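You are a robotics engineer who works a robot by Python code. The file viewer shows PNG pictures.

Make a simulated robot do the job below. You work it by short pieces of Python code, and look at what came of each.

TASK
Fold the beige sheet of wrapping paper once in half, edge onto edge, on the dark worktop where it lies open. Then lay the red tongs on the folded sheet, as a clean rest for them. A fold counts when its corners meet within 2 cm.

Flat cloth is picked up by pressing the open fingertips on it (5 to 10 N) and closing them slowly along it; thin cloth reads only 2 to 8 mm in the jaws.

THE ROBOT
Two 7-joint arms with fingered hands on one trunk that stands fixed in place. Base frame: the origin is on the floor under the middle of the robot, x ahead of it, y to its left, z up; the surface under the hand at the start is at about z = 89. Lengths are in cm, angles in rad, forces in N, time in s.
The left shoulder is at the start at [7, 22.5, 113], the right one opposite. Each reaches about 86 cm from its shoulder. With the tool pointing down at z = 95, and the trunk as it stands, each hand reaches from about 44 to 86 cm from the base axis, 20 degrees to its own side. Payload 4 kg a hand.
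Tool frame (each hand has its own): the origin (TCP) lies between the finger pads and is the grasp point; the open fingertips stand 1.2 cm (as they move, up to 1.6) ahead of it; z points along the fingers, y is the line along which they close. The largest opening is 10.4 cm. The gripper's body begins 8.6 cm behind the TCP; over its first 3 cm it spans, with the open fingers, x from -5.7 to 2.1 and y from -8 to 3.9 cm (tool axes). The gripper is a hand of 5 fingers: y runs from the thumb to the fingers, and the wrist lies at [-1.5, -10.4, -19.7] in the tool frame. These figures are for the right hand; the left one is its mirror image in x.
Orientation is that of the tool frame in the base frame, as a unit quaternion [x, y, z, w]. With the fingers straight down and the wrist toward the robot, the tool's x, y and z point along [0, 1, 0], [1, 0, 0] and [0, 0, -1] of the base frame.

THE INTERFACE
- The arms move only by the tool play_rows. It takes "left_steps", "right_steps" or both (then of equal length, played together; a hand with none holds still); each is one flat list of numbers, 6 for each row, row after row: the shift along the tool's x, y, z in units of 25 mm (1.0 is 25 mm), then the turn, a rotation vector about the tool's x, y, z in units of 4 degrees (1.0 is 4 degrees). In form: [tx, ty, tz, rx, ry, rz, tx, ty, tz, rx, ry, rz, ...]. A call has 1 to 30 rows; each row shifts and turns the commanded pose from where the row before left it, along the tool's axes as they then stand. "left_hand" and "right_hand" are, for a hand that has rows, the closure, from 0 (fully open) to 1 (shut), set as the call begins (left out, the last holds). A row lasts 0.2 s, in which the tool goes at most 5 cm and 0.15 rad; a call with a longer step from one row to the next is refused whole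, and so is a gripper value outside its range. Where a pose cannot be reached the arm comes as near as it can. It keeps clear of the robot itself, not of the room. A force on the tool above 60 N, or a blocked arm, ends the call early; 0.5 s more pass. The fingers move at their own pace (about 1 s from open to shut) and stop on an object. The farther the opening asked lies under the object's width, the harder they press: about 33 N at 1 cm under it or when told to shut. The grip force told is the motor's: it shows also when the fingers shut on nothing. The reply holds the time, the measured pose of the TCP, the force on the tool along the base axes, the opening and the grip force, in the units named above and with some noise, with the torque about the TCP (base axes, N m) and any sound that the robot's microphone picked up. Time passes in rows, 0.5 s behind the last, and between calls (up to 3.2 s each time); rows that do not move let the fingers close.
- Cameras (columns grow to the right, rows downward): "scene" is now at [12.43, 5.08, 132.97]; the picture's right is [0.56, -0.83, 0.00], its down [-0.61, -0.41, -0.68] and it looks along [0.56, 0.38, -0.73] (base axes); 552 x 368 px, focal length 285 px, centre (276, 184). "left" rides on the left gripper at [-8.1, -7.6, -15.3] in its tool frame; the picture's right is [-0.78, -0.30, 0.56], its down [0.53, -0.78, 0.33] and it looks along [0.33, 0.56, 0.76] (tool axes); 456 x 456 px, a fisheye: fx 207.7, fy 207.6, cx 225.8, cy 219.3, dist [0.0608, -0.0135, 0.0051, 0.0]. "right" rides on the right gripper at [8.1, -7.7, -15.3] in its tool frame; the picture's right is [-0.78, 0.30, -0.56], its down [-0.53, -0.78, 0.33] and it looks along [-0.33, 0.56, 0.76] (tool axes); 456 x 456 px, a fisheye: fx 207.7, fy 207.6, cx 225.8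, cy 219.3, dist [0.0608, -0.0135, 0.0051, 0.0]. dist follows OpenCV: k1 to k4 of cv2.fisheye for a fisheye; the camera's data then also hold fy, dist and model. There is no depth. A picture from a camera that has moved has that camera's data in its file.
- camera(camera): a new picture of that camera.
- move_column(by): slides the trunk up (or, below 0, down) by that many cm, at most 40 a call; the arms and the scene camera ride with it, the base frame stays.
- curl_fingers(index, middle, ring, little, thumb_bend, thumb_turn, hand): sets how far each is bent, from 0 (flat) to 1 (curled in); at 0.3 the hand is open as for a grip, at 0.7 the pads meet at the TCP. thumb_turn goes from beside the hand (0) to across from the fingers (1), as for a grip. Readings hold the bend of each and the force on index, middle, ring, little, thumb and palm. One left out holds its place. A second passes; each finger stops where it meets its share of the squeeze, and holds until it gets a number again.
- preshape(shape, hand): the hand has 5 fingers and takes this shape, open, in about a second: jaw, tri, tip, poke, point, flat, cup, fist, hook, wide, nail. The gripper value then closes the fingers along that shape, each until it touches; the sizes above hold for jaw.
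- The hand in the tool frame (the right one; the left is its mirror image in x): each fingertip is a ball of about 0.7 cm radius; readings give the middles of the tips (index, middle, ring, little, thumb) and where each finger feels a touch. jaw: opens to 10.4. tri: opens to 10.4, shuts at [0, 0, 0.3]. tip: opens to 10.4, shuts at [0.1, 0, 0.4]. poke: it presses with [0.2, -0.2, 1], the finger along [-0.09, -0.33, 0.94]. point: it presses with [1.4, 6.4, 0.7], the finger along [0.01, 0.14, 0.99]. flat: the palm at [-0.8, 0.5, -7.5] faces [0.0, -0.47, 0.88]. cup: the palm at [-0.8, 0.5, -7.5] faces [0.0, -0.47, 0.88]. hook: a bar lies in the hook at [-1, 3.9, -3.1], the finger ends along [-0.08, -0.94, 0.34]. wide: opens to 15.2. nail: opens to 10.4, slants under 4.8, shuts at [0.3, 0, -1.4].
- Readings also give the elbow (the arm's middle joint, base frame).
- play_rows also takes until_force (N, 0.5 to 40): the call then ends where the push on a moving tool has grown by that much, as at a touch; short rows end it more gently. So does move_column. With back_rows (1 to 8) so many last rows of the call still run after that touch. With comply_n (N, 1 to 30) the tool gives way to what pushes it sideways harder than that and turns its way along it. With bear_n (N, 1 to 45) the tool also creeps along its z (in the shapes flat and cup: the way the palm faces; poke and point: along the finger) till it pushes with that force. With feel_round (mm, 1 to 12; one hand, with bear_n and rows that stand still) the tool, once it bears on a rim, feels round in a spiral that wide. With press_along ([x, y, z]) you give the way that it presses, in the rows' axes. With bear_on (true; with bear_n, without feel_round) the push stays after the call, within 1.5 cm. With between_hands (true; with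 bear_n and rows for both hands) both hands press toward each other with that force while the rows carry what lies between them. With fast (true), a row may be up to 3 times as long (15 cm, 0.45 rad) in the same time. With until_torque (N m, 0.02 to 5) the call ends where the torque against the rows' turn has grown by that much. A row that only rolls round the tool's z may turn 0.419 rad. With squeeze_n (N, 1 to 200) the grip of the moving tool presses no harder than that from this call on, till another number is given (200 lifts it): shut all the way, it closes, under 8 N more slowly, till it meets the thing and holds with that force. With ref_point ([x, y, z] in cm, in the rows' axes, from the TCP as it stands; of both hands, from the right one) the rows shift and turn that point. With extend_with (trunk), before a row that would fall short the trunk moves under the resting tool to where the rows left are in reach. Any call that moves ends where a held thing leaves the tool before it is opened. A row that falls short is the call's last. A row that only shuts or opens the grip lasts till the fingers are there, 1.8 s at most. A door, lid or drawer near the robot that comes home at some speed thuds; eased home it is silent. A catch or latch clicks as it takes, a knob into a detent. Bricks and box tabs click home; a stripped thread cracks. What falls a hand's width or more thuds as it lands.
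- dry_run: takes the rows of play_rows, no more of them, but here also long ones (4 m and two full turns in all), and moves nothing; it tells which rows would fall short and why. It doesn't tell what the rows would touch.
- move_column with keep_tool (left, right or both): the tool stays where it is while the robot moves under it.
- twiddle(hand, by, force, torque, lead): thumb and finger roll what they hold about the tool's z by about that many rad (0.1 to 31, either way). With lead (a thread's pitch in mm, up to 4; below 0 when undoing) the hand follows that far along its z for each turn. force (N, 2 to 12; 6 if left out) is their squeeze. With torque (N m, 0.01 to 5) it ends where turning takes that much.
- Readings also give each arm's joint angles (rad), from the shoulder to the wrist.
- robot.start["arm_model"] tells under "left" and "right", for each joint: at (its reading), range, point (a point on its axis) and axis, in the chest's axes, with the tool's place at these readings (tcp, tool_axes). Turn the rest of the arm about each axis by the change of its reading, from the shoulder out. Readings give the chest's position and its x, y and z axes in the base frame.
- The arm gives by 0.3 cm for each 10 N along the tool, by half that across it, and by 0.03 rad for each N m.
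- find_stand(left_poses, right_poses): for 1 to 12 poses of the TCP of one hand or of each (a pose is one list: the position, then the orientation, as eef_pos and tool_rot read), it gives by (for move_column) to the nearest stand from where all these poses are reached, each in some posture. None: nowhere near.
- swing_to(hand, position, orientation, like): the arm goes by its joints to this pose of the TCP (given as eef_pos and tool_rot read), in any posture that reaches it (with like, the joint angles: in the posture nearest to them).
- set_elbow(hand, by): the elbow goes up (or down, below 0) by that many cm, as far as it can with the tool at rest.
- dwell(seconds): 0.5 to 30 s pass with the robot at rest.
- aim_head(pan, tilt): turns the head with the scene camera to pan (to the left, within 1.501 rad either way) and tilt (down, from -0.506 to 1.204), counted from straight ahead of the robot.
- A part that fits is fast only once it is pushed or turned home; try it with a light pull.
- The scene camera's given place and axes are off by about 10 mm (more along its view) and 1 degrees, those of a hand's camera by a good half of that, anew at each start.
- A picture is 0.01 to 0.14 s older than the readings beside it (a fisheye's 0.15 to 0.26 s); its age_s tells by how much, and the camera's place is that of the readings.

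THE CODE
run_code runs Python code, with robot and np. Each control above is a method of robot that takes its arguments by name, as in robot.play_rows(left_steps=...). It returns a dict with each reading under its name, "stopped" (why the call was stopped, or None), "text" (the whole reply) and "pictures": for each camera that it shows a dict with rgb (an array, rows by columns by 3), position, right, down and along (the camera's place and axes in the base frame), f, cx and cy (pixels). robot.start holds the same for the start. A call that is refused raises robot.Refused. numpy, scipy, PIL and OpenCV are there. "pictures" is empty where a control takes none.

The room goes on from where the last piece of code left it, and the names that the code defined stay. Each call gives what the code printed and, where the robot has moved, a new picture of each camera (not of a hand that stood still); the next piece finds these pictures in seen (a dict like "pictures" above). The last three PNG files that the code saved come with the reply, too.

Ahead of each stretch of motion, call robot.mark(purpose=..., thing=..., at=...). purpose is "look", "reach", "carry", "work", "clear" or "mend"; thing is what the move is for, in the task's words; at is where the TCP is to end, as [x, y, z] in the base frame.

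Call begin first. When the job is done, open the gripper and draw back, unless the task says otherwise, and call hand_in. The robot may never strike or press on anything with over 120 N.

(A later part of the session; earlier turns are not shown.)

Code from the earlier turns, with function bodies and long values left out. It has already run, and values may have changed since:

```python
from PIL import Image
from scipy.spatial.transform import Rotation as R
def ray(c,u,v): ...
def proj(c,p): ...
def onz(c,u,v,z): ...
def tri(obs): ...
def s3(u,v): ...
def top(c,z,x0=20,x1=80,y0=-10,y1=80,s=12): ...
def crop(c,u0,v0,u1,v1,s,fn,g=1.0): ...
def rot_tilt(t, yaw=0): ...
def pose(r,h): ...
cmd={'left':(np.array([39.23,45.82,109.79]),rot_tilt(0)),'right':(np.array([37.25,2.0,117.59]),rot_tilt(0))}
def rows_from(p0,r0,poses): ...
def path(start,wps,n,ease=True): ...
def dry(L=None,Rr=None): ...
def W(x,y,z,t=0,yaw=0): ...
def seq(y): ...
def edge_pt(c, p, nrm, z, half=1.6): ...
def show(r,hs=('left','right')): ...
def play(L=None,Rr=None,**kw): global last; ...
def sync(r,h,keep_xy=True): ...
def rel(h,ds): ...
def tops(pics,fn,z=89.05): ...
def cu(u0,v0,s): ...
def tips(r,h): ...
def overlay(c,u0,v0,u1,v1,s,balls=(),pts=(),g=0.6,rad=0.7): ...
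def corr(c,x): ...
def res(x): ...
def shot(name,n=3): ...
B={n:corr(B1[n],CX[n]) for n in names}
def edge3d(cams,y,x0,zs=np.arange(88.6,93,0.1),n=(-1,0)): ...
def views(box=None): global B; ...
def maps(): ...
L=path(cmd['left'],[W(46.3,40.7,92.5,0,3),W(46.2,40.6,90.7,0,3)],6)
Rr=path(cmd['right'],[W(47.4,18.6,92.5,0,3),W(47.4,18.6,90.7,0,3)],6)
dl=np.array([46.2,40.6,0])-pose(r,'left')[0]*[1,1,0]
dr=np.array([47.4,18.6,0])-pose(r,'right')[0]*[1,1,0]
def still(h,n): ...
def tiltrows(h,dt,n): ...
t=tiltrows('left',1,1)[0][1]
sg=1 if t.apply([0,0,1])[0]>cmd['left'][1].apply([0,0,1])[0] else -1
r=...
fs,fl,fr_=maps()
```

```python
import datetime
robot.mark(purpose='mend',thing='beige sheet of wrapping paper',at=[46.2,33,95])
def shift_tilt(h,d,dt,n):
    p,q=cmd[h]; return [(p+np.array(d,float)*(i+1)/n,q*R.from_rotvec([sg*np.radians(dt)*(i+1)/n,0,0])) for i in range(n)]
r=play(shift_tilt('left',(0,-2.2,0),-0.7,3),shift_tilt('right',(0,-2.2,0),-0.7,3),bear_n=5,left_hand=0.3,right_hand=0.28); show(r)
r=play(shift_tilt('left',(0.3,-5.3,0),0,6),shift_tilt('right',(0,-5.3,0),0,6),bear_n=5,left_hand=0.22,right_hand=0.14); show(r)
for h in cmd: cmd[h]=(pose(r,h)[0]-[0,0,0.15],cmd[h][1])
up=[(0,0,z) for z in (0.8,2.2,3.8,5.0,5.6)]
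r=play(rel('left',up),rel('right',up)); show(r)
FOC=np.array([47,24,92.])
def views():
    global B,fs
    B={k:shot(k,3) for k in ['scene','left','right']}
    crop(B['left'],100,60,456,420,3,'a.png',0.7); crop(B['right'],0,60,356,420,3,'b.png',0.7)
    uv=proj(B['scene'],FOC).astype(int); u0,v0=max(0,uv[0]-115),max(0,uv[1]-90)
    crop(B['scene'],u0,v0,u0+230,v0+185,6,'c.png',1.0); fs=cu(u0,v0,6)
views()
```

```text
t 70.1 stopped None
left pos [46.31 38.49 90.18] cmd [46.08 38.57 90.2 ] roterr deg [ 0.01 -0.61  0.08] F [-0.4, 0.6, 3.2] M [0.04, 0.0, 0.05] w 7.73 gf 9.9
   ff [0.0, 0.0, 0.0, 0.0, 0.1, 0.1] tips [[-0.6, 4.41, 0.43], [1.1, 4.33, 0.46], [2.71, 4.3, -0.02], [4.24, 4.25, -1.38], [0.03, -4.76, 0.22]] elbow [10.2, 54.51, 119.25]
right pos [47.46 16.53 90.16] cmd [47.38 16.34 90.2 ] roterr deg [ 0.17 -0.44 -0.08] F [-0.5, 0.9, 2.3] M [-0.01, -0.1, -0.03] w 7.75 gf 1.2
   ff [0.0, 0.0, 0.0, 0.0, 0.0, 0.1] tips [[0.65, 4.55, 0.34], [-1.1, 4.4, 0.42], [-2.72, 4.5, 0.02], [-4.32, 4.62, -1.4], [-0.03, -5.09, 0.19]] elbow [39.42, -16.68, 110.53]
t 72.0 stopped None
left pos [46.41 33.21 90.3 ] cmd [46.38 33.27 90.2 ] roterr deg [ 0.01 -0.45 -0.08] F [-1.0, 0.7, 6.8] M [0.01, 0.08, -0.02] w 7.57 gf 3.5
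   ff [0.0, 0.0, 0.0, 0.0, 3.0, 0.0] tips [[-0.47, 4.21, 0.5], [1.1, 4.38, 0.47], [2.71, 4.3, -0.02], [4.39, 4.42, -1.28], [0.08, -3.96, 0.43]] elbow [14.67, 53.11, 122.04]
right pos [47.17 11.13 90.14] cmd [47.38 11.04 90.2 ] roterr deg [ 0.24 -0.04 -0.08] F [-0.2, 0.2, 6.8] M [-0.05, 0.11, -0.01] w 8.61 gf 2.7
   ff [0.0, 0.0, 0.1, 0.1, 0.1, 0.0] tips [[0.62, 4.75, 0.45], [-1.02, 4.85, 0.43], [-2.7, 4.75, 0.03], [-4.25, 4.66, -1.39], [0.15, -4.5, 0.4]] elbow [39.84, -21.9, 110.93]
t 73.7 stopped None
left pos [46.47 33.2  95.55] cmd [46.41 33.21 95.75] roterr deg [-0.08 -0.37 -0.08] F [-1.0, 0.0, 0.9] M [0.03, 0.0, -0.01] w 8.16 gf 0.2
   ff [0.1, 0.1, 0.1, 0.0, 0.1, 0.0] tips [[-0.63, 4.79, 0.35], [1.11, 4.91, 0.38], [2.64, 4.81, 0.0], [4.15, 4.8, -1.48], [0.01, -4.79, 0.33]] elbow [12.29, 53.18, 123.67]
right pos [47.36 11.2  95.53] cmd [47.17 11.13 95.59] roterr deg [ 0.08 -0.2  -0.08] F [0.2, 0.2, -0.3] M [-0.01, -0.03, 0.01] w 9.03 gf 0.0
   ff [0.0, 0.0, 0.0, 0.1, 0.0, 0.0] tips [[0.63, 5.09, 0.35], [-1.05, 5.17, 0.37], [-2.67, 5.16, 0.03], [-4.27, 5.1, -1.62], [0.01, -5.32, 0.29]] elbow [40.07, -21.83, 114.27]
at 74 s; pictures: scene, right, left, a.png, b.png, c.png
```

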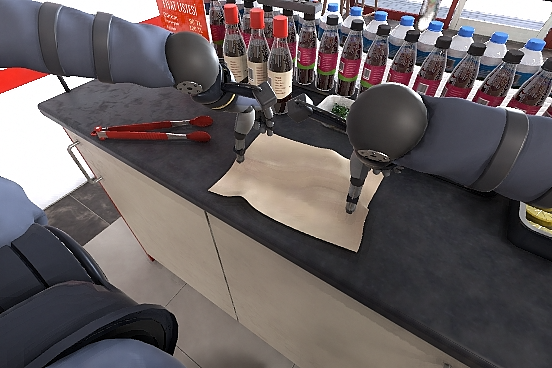

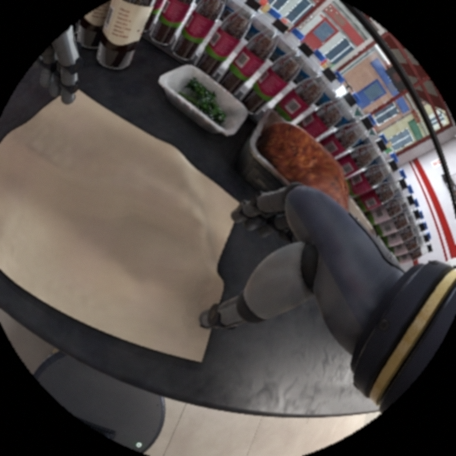

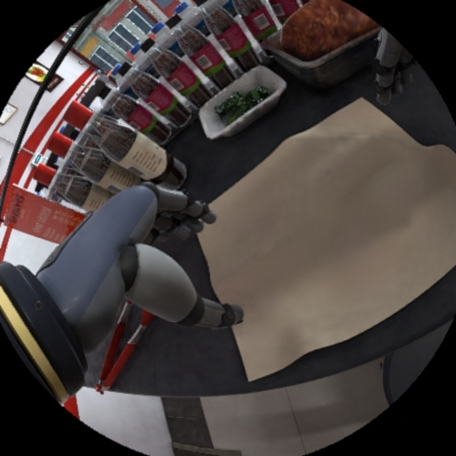

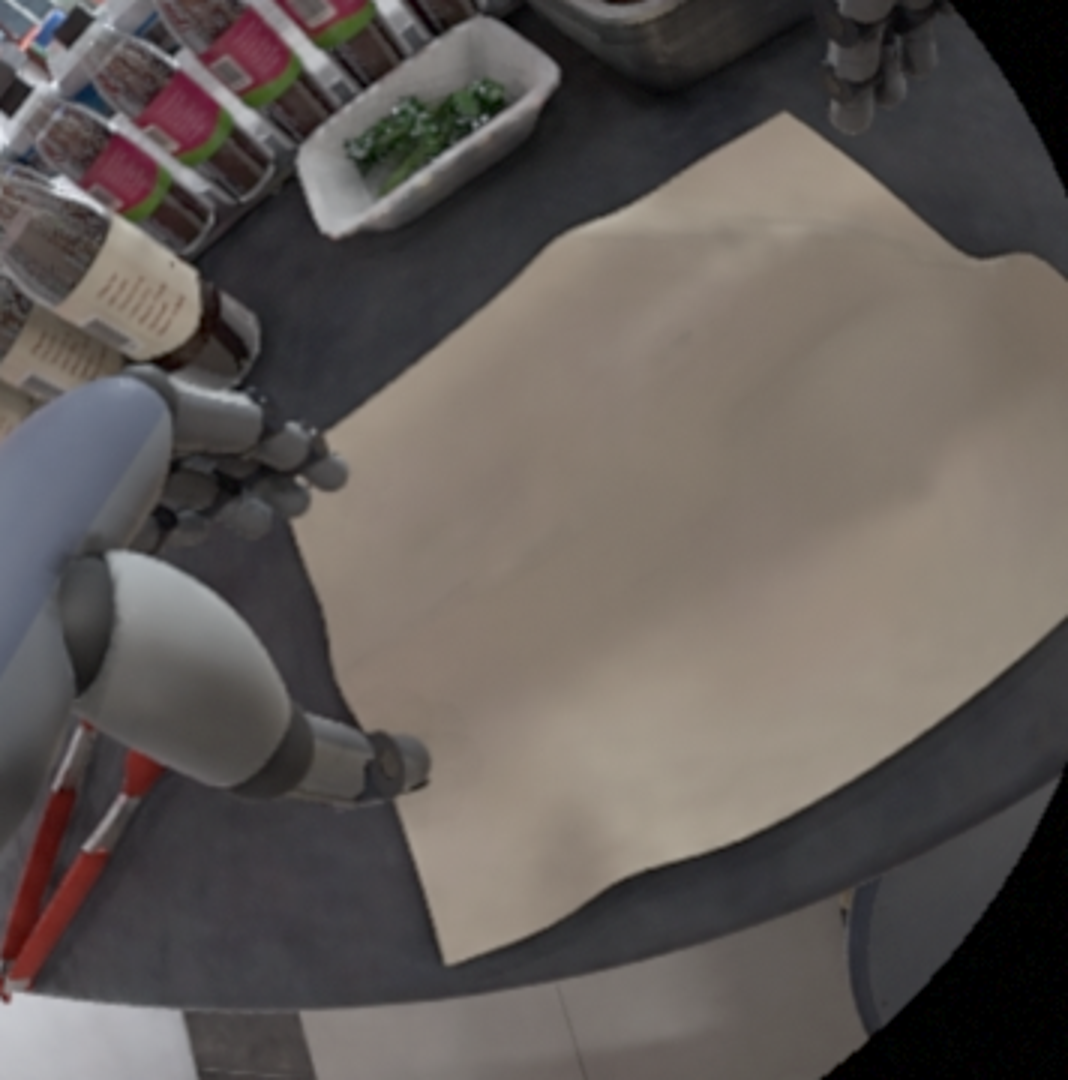

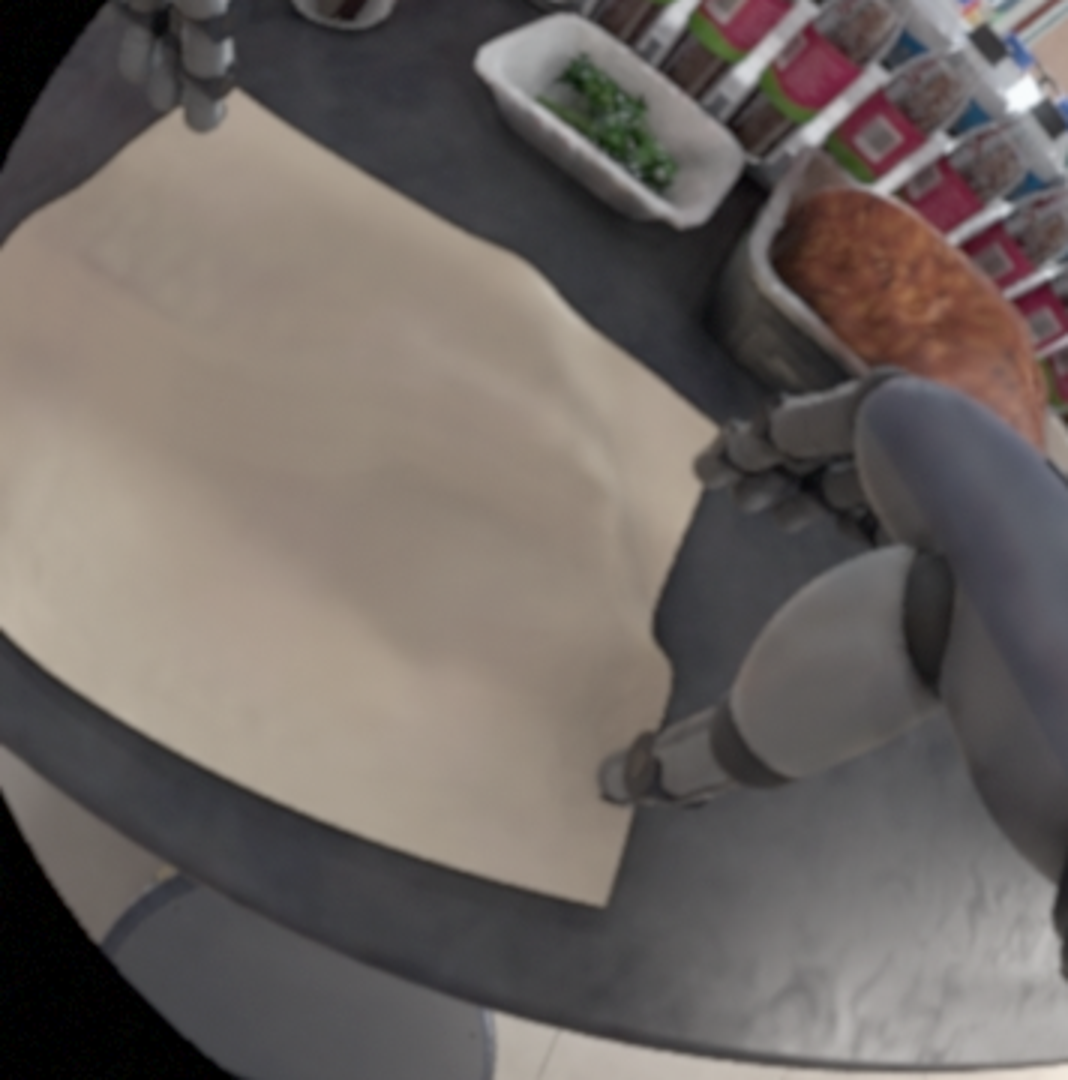

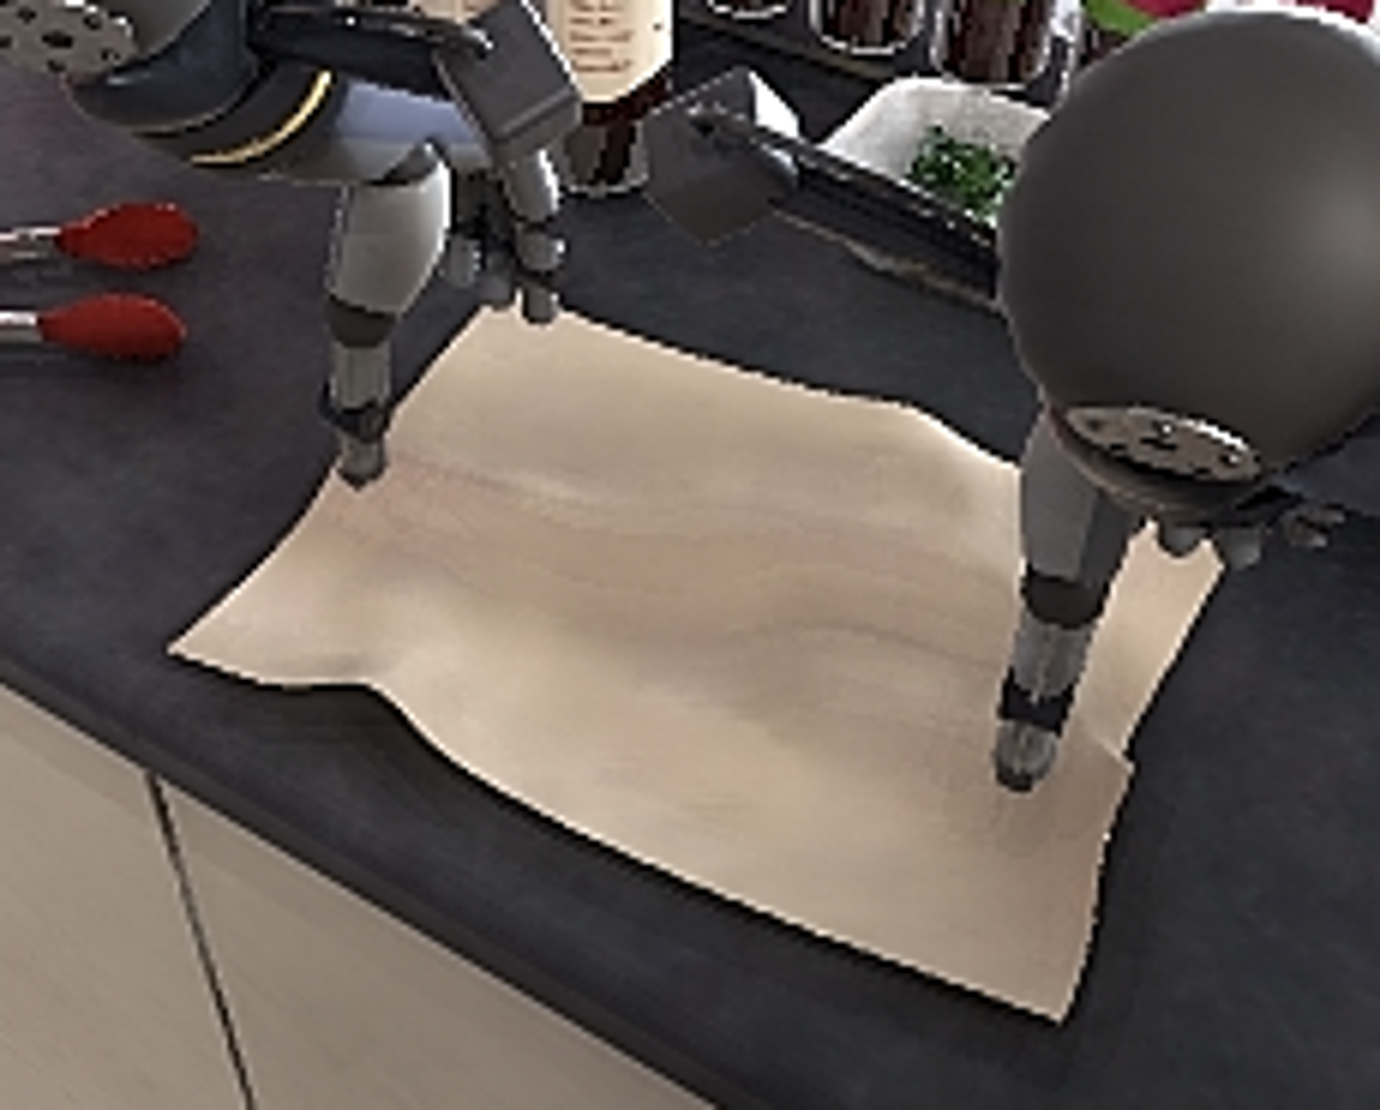

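```python
print('NL',tri([(B['scene'],*fs(165,652)),(B['left'],*fl(448,966))]))
print('NR',tri([(B['scene'],*fs(1061,1025)),(B['right'],*fr_(607,907))]))
print('FR',onz(B['left'],*fl(784,111),89.2), 'FL',onz(B['right'],*fr_(237,87),89.2))
def edge3dy(cams,x,y0,n,zs=np.arange(88.6,93,0.1)):
    out=[]
    for z in zs:
        e=[edge_pt(c,(x,y0),n,z,2.2) for c in cams]
        if any(q is None for q in e): continue
        out.append((abs(e[0][1]-e[1][1]),e[0][1],z))
    if not out: return None
    b=min(out); return np.array([x,b[1],b[2],b[0]])
for x in (37,39,41,43,45,47,49,51,53,55): print('Ledge',edge3dy([B['scene'],B['left']],x,37.5,(0,1)),edge3dy([B['right'],B['left']],x,37.5,(0,1)))
for x in (39,41,43,45,47,49,51,53): print('Redge',edge3dy([B['scene'],B['right']],x,8.3,(0,-1)),edge3dy([B['right'],B['left']],x,8.3,(0,-1)))
Image.fromarray(np.vstack([top(B['left'],89.2,30,64,0,50,14),top(B['right'],89.2,30,64,0,50,14)])).save('b.png')
Image.fromarray(top(B['scene'],89.2,30,64,0,60,16)).save('a.png')
```

```text
NL (array([34.89, 36.58, 90.18]), [array([0.2, 0.2]), array([-0.5,  0.2])])
NR (array([38.21,  7.02, 90.31]), [array([ 0.5, -0.1]), array([-0.8,  0.2])])
FR [59.49  9.73 89.2 ] FL [58.36 38.81 89.2 ]
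Ledge [37.   36.18 90.8   0.01] None
Ledge [39.   36.44 90.5   0.  ] None
Ledge [41.   35.76 91.8   0.  ] None
Ledge [43.   38.07 88.7   2.17] None
Ledge [45.   38.64 88.6   0.12] None
Ledge [47.   36.43 91.9   0.21] [47.   37.54 90.8   0.  ]
Ledge [49.   38.35 89.4   0.01] [49.   37.74 90.3   0.01]
Ledge [51.   36.69 92.4   0.  ] [51.   37.95 90.4   0.  ]
Ledge [53.   37.64 91.3   0.02] [53.   38.07 90.6   0.01]
Ledge [55.   39.23 89.3   3.45] [55.   35.74 92.7   1.01]
Redge [39.    7.11 90.3   0.03] None
Redge [41.    7.43 90.4   0.03] None
Redge [43.    7.83 88.9   0.76] None
Redge [45.    8.4  91.7   0.18] None
Redge [47.    9.   91.6   0.05] [47.    7.64 89.8   0.17]
Redge [49.    8.81 88.7   0.01] [49.    8.72 88.6   0.02]
Redge [51.    9.32 89.1   0.02] [51.    9.09 88.6   0.04]
Redge [53.    9.36 89.2   0.01] [53.    9.12 88.6   0.05]
at 74 s; pictures: b.png, a.png
```

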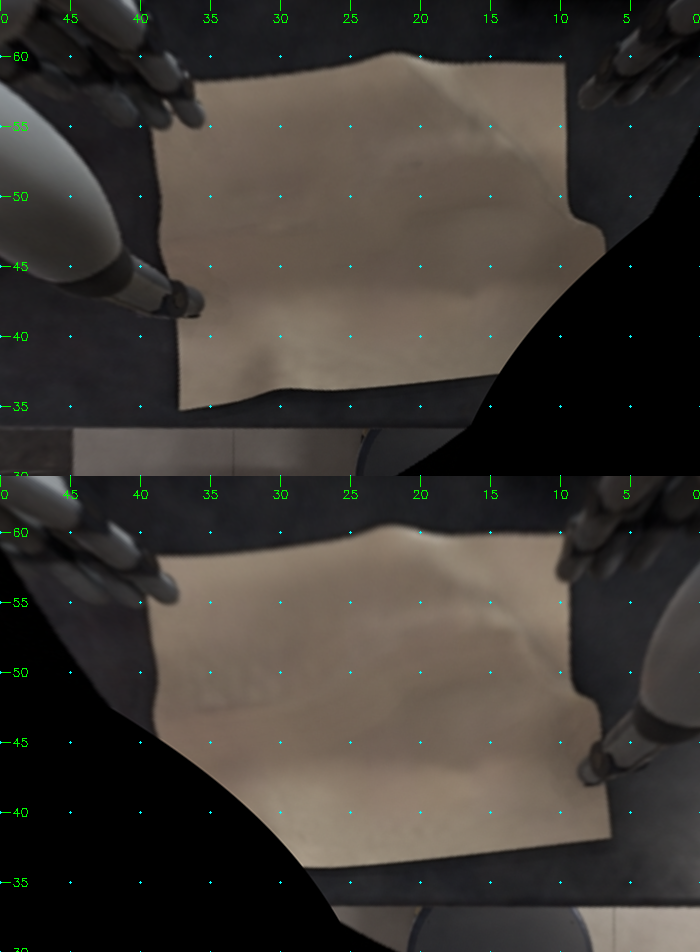

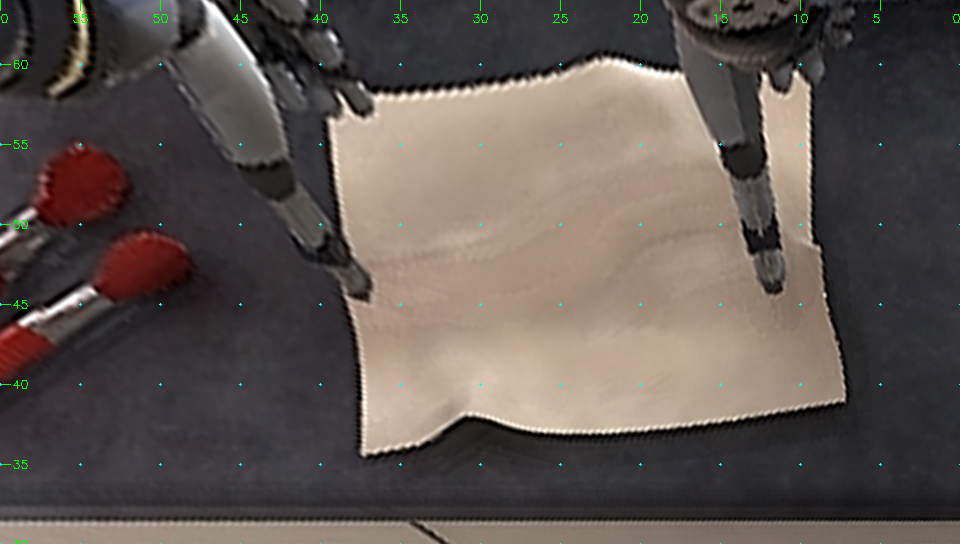

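```python
for h in cmd: cmd[h]=(pose(r,h)[0],pose(r,h)[1])
YL=-84.5
L=path(cmd['left'],[W(46.3,36.5,96.5,16,-45),W(46.2,38.8,94.8,32,-80),W(46.2,38.6,92.3,35,YL)],18)
Rr=path(cmd['right'],[W(45.8,13.5,95,0,40),W(44.85,15.15,92.3,0,65)],18)
more=[W(46.4,35.6,91.65,35,YL),W(46.8,32,99,25,YL),W(47.6,24.5,103,8,YL),W(48,22,100,-10,YL),W(48,19,91,-22,YL)]
moreR=[W(44.85,15.15,88.8,0,65)]*2+[W(44.85,15.15,90,0,65),W(42,17,90,10,62),W(42,17,90.5,45,60)]
print(dry(L,Rr).split('fingertips')[0])
print(dry([L[5],L[11],L[-1]]+more,[Rr[5],Rr[11],Rr[-1]]+moreR).split('fingertips')[0])
```

```text
every row is in reach
left 
every row is in reach
left
at 74 s; pictures: scene
```

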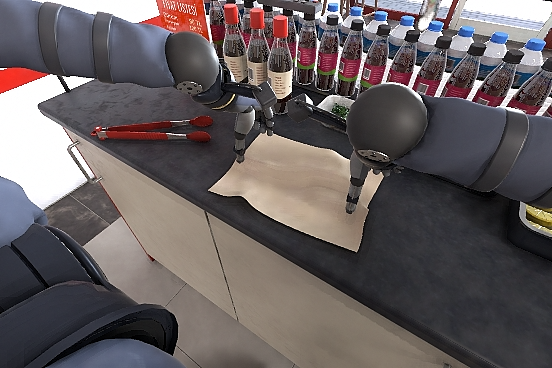

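```python
robot.mark(purpose='reach',thing='beige sheet of wrapping paper',at=[46.2,37.7,92.3])
r=robot.preshape(shape='wide',hand='right'); show(r,['right'])
L=path(cmd['left'],[W(46.3,36.0,96.5,16,-45),W(46.2,38.0,94.8,32,-80),W(46.2,37.7,92.3,35,YL)],18)
Rr=path(cmd['right'],[W(45.8,13.5,95,0,40),W(44.85,15.15,92.3,0,65)],18)
r=play(L,Rr,left_hand=0.65,right_hand=0.19); show(r)
print(tips(r,'right'),tips(r,'left'))
views()
```

```text
t 74.6 stopped None
right pos [47.35 11.19 95.49] cmd [47.36 11.2  95.53] roterr deg [0. 0. 0.] F [1.1, -0.7, 0.3] M [0.01, 0.01, 0.02] w 14.75 gf 0.0
   ff [0.0, 0.0, 0.0, 0.0, 0.0, 0.1] tips [[0.63, 7.87, -1.18], [-1.11, 8.05, -1.08], [-2.63, 8.28, -1.65], [-4.46, 7.55, -3.53], [-0.02, -8.21, -1.46]] elbow [40.07, -21.83, 114.27]
t 78.7 stopped None
left pos [46.22 37.69 92.16] cmd [46.2 37.7 92.3] roterr deg [0.26 0.21 0.09] F [-0.1, 0.1, 0.4] M [-0.01, -0.04, 0.01] w 3.79 gf 0.1
   ff [0.0, 0.0, 0.1, 0.0, 0.0, 0.0] tips [[-0.52, 2.64, 0.4], [1.15, 2.58, 0.23], [2.75, 2.57, 0.07], [4.21, 2.77, -1.25], [-0.06, -2.71, 0.29]] elbow [15.28, 53.59, 103.97]
right pos [44.85 15.01 92.23] cmd [44.85 15.15 92.3 ] roterr deg [ 0.09 -0.14 -0.07] F [0.0, 1.5, 0.0] M [-0.01, -0.04, -0.02] w 12.42 gf 0.0
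   ff [0.1, 0.0, 0.0, 0.1, 0.0, 0.1] tips [[0.59, 6.84, -0.32], [-1.09, 6.92, -0.09], [-2.73, 6.87, -0.49], [-4.45, 6.62, -2.58], [0.03, -6.86, -0.4]] elbow [39.93, -25.95, 110.4]
[[47.21 21.46 92.57]
 [48.77 20.82 92.34]
 [50.23 20.08 92.74]
 [51.68 19.12 94.83]
 [41.92  8.81 92.61]] [[45.94 35.25 93.34]
 [47.59 35.56 93.44]
 [49.17 35.82 93.56]
 [50.57 36.54 94.75]
 [45.95 39.74 90.38]]
at 79 s; pictures: scene, right, left, a.png, b.png, c.png
```

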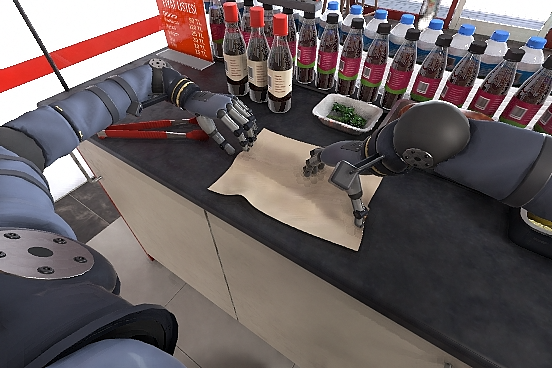

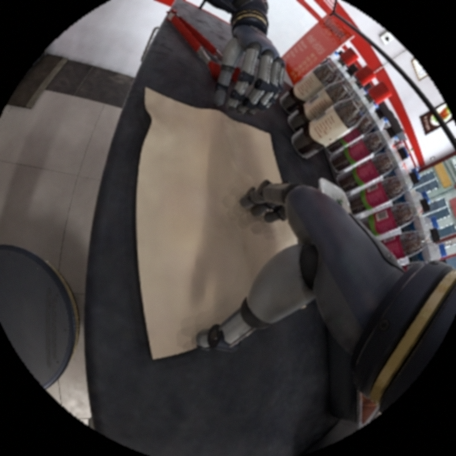

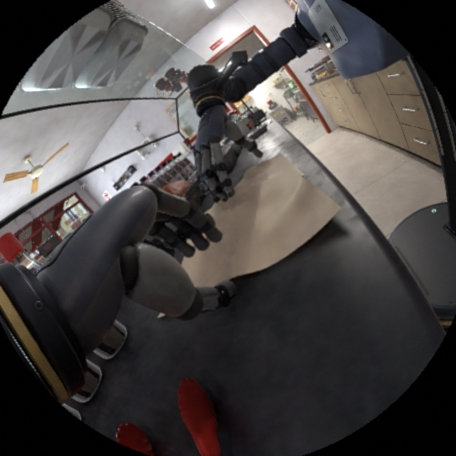

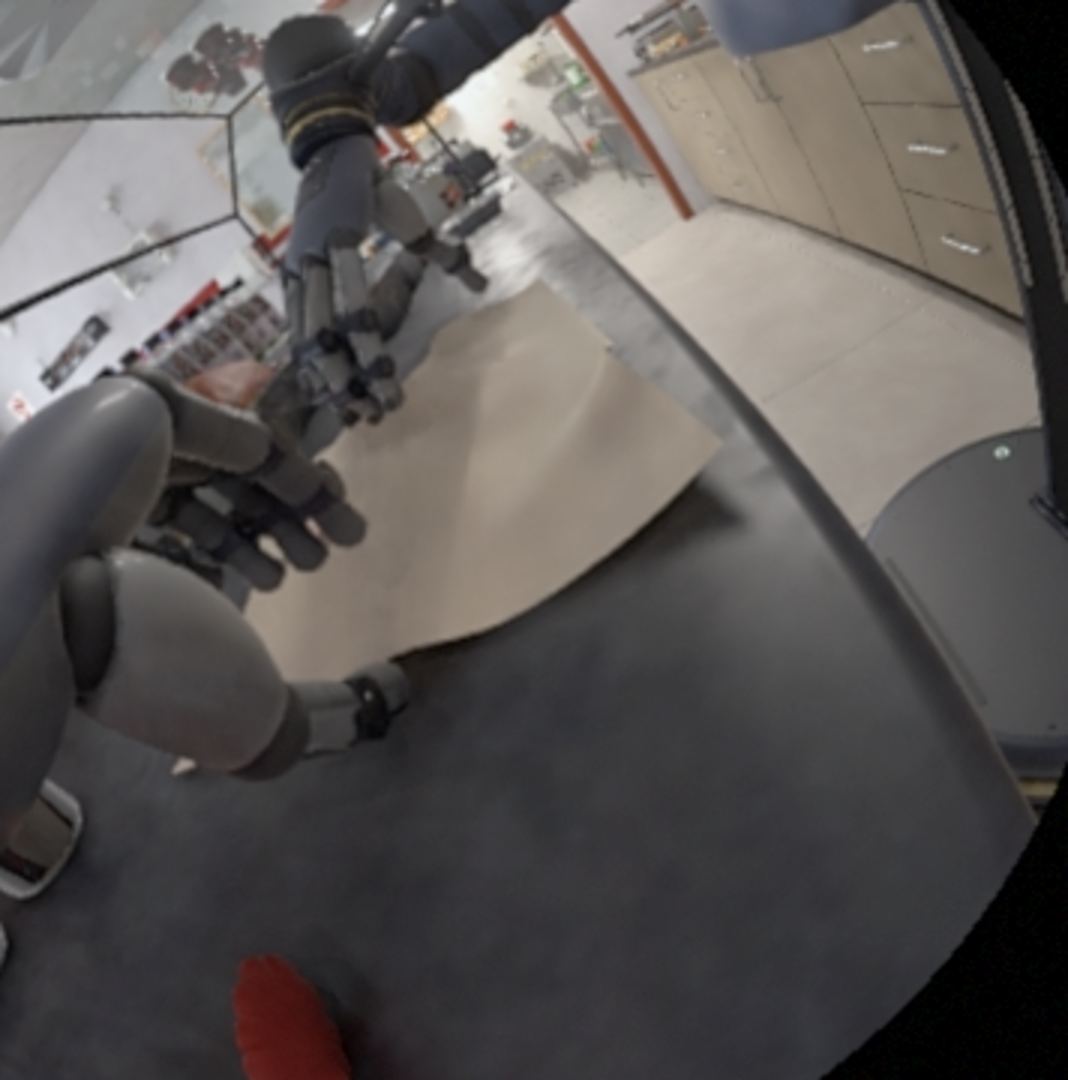

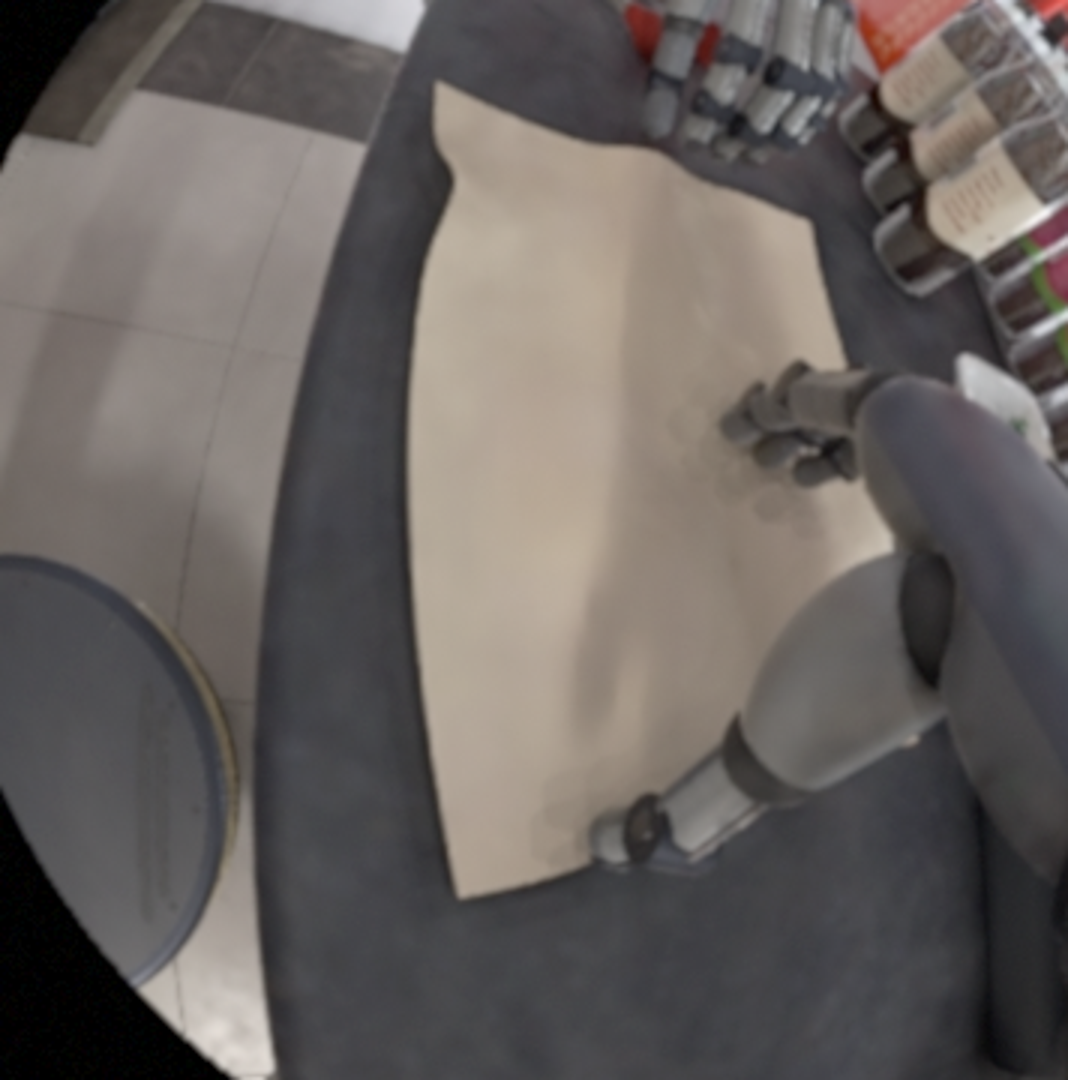

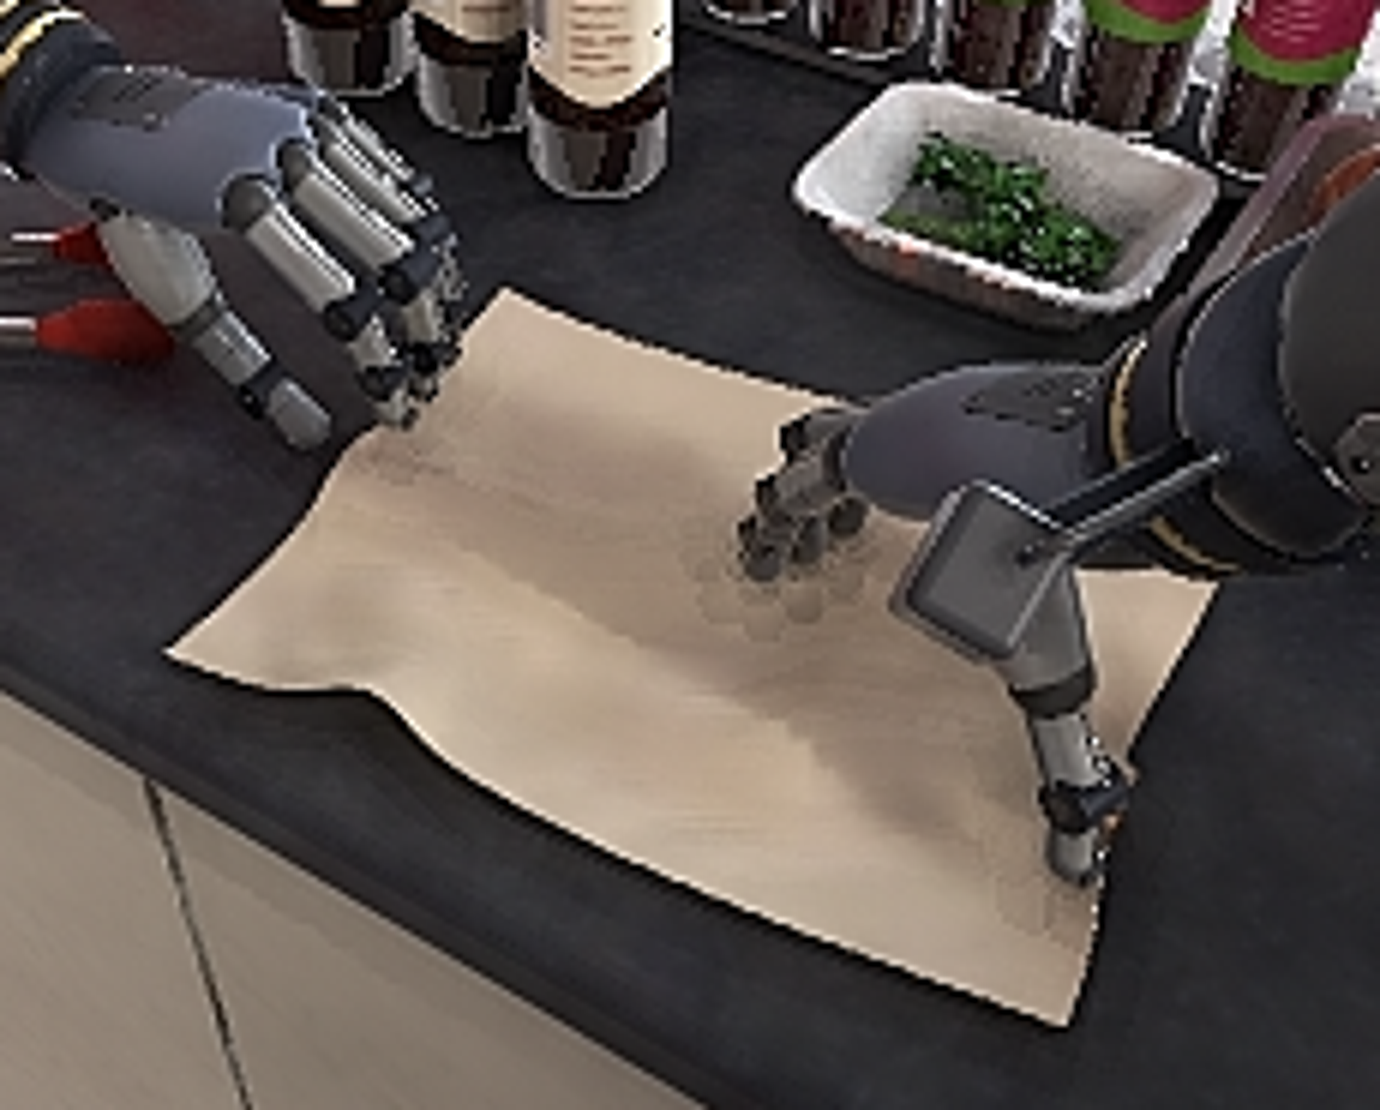

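```python
ap=tri([(B['scene'],*fs(372,430)),(B['right'],*fr_(660,150))]); print('apex',ap)
for h in cmd: cmd[h]=(pose(r,h)[0],cmd[h][1])
ye=37.6
L=path(cmd['left'],[W(46.35,37.0,91.65,35,YL),W(46.55,ye-2.5,91.62,35,YL)],6)
Rr=path(cmd['right'],[W(44.85,15.1,89.85,0.7,65)],6)
r=play(L,Rr); show(r)
r=play(None,rel('right',[(0,0,-0.25),(0,0,-0.35),(0,0,-0.35),(0,0,-0.35)]),bear_n=8); show(r,['right'])
print(tips(r,'right'),tips(r,'left'))
views()
```

```text
apex (array([45.96, 36.72, 91.39]), [array([-0.3,  1.5]), array([ 2.2, -0.7])])
t 80.4 stopped None
left pos [46.65 35.15 91.57] cmd [46.55 35.1  91.62] roterr deg [0.4  0.22 0.08] F [-0.1, 0.4, -0.2] M [-0.01, -0.01, -0.01] w 3.75 gf 0.1
   ff [0.1, 0.1, 0.0, 0.0, 0.3, 0.0] tips [[-0.52, 2.64, 0.4], [1.15, 2.58, 0.23], [2.75, 2.57, 0.07], [4.21, 2.77, -1.25], [0.02, -2.63, 0.33]] elbow [14.98, 53.56, 103.9]
right pos [44.77 15.13 89.93] cmd [44.85 15.1  89.85] roterr deg [ 0.19 -0.24  0.18] F [-0.1, -0.2, 0.3] M [0.04, -0.06, -0.04] w 12.43 gf 0.2
   ff [0.1, 0.0, 0.1, 0.1, 0.0, 0.1] tips [[0.59, 6.84, -0.32], [-1.03, 6.85, -0.21], [-2.73, 6.87, -0.49], [-4.45, 6.62, -2.58], [0.03, -6.86, -0.4]] elbow [39.72, -26.25, 109.13]
t 81.5 stopped None
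right pos [44.81 15.35 89.56] cmd [44.85 15.1  89.5 ] roterr deg [ 0.07 -0.21  0.18] F [0.7, 0.1, 9.3] M [-0.13, 0.01, -0.03] w 12.44 gf 0.1
   ff [0.0, 0.0, 0.1, 0.1, 0.0, 0.0] tips [[0.59, 6.84, -0.32], [-1.03, 6.85, -0.21], [-2.73, 6.87, -0.49], [-4.45, 6.62, -2.58], [0.03, -6.86, -0.4]] elbow [39.7, -26.42, 109.0]
[[47.14 21.8  89.98]
 [48.62 21.13 89.88]
 [50.17 20.43 90.16]
 [51.6  19.46 92.25]
 [41.9   9.13 89.86]] [[46.27 32.6  92.83]
 [47.92 32.91 92.93]
 [49.5  33.17 93.05]
 [50.9  33.89 94.24]
 [46.37 37.01 89.88]]
at 82 s; pictures: scene, right, left, a.png, b.png, c.png
```

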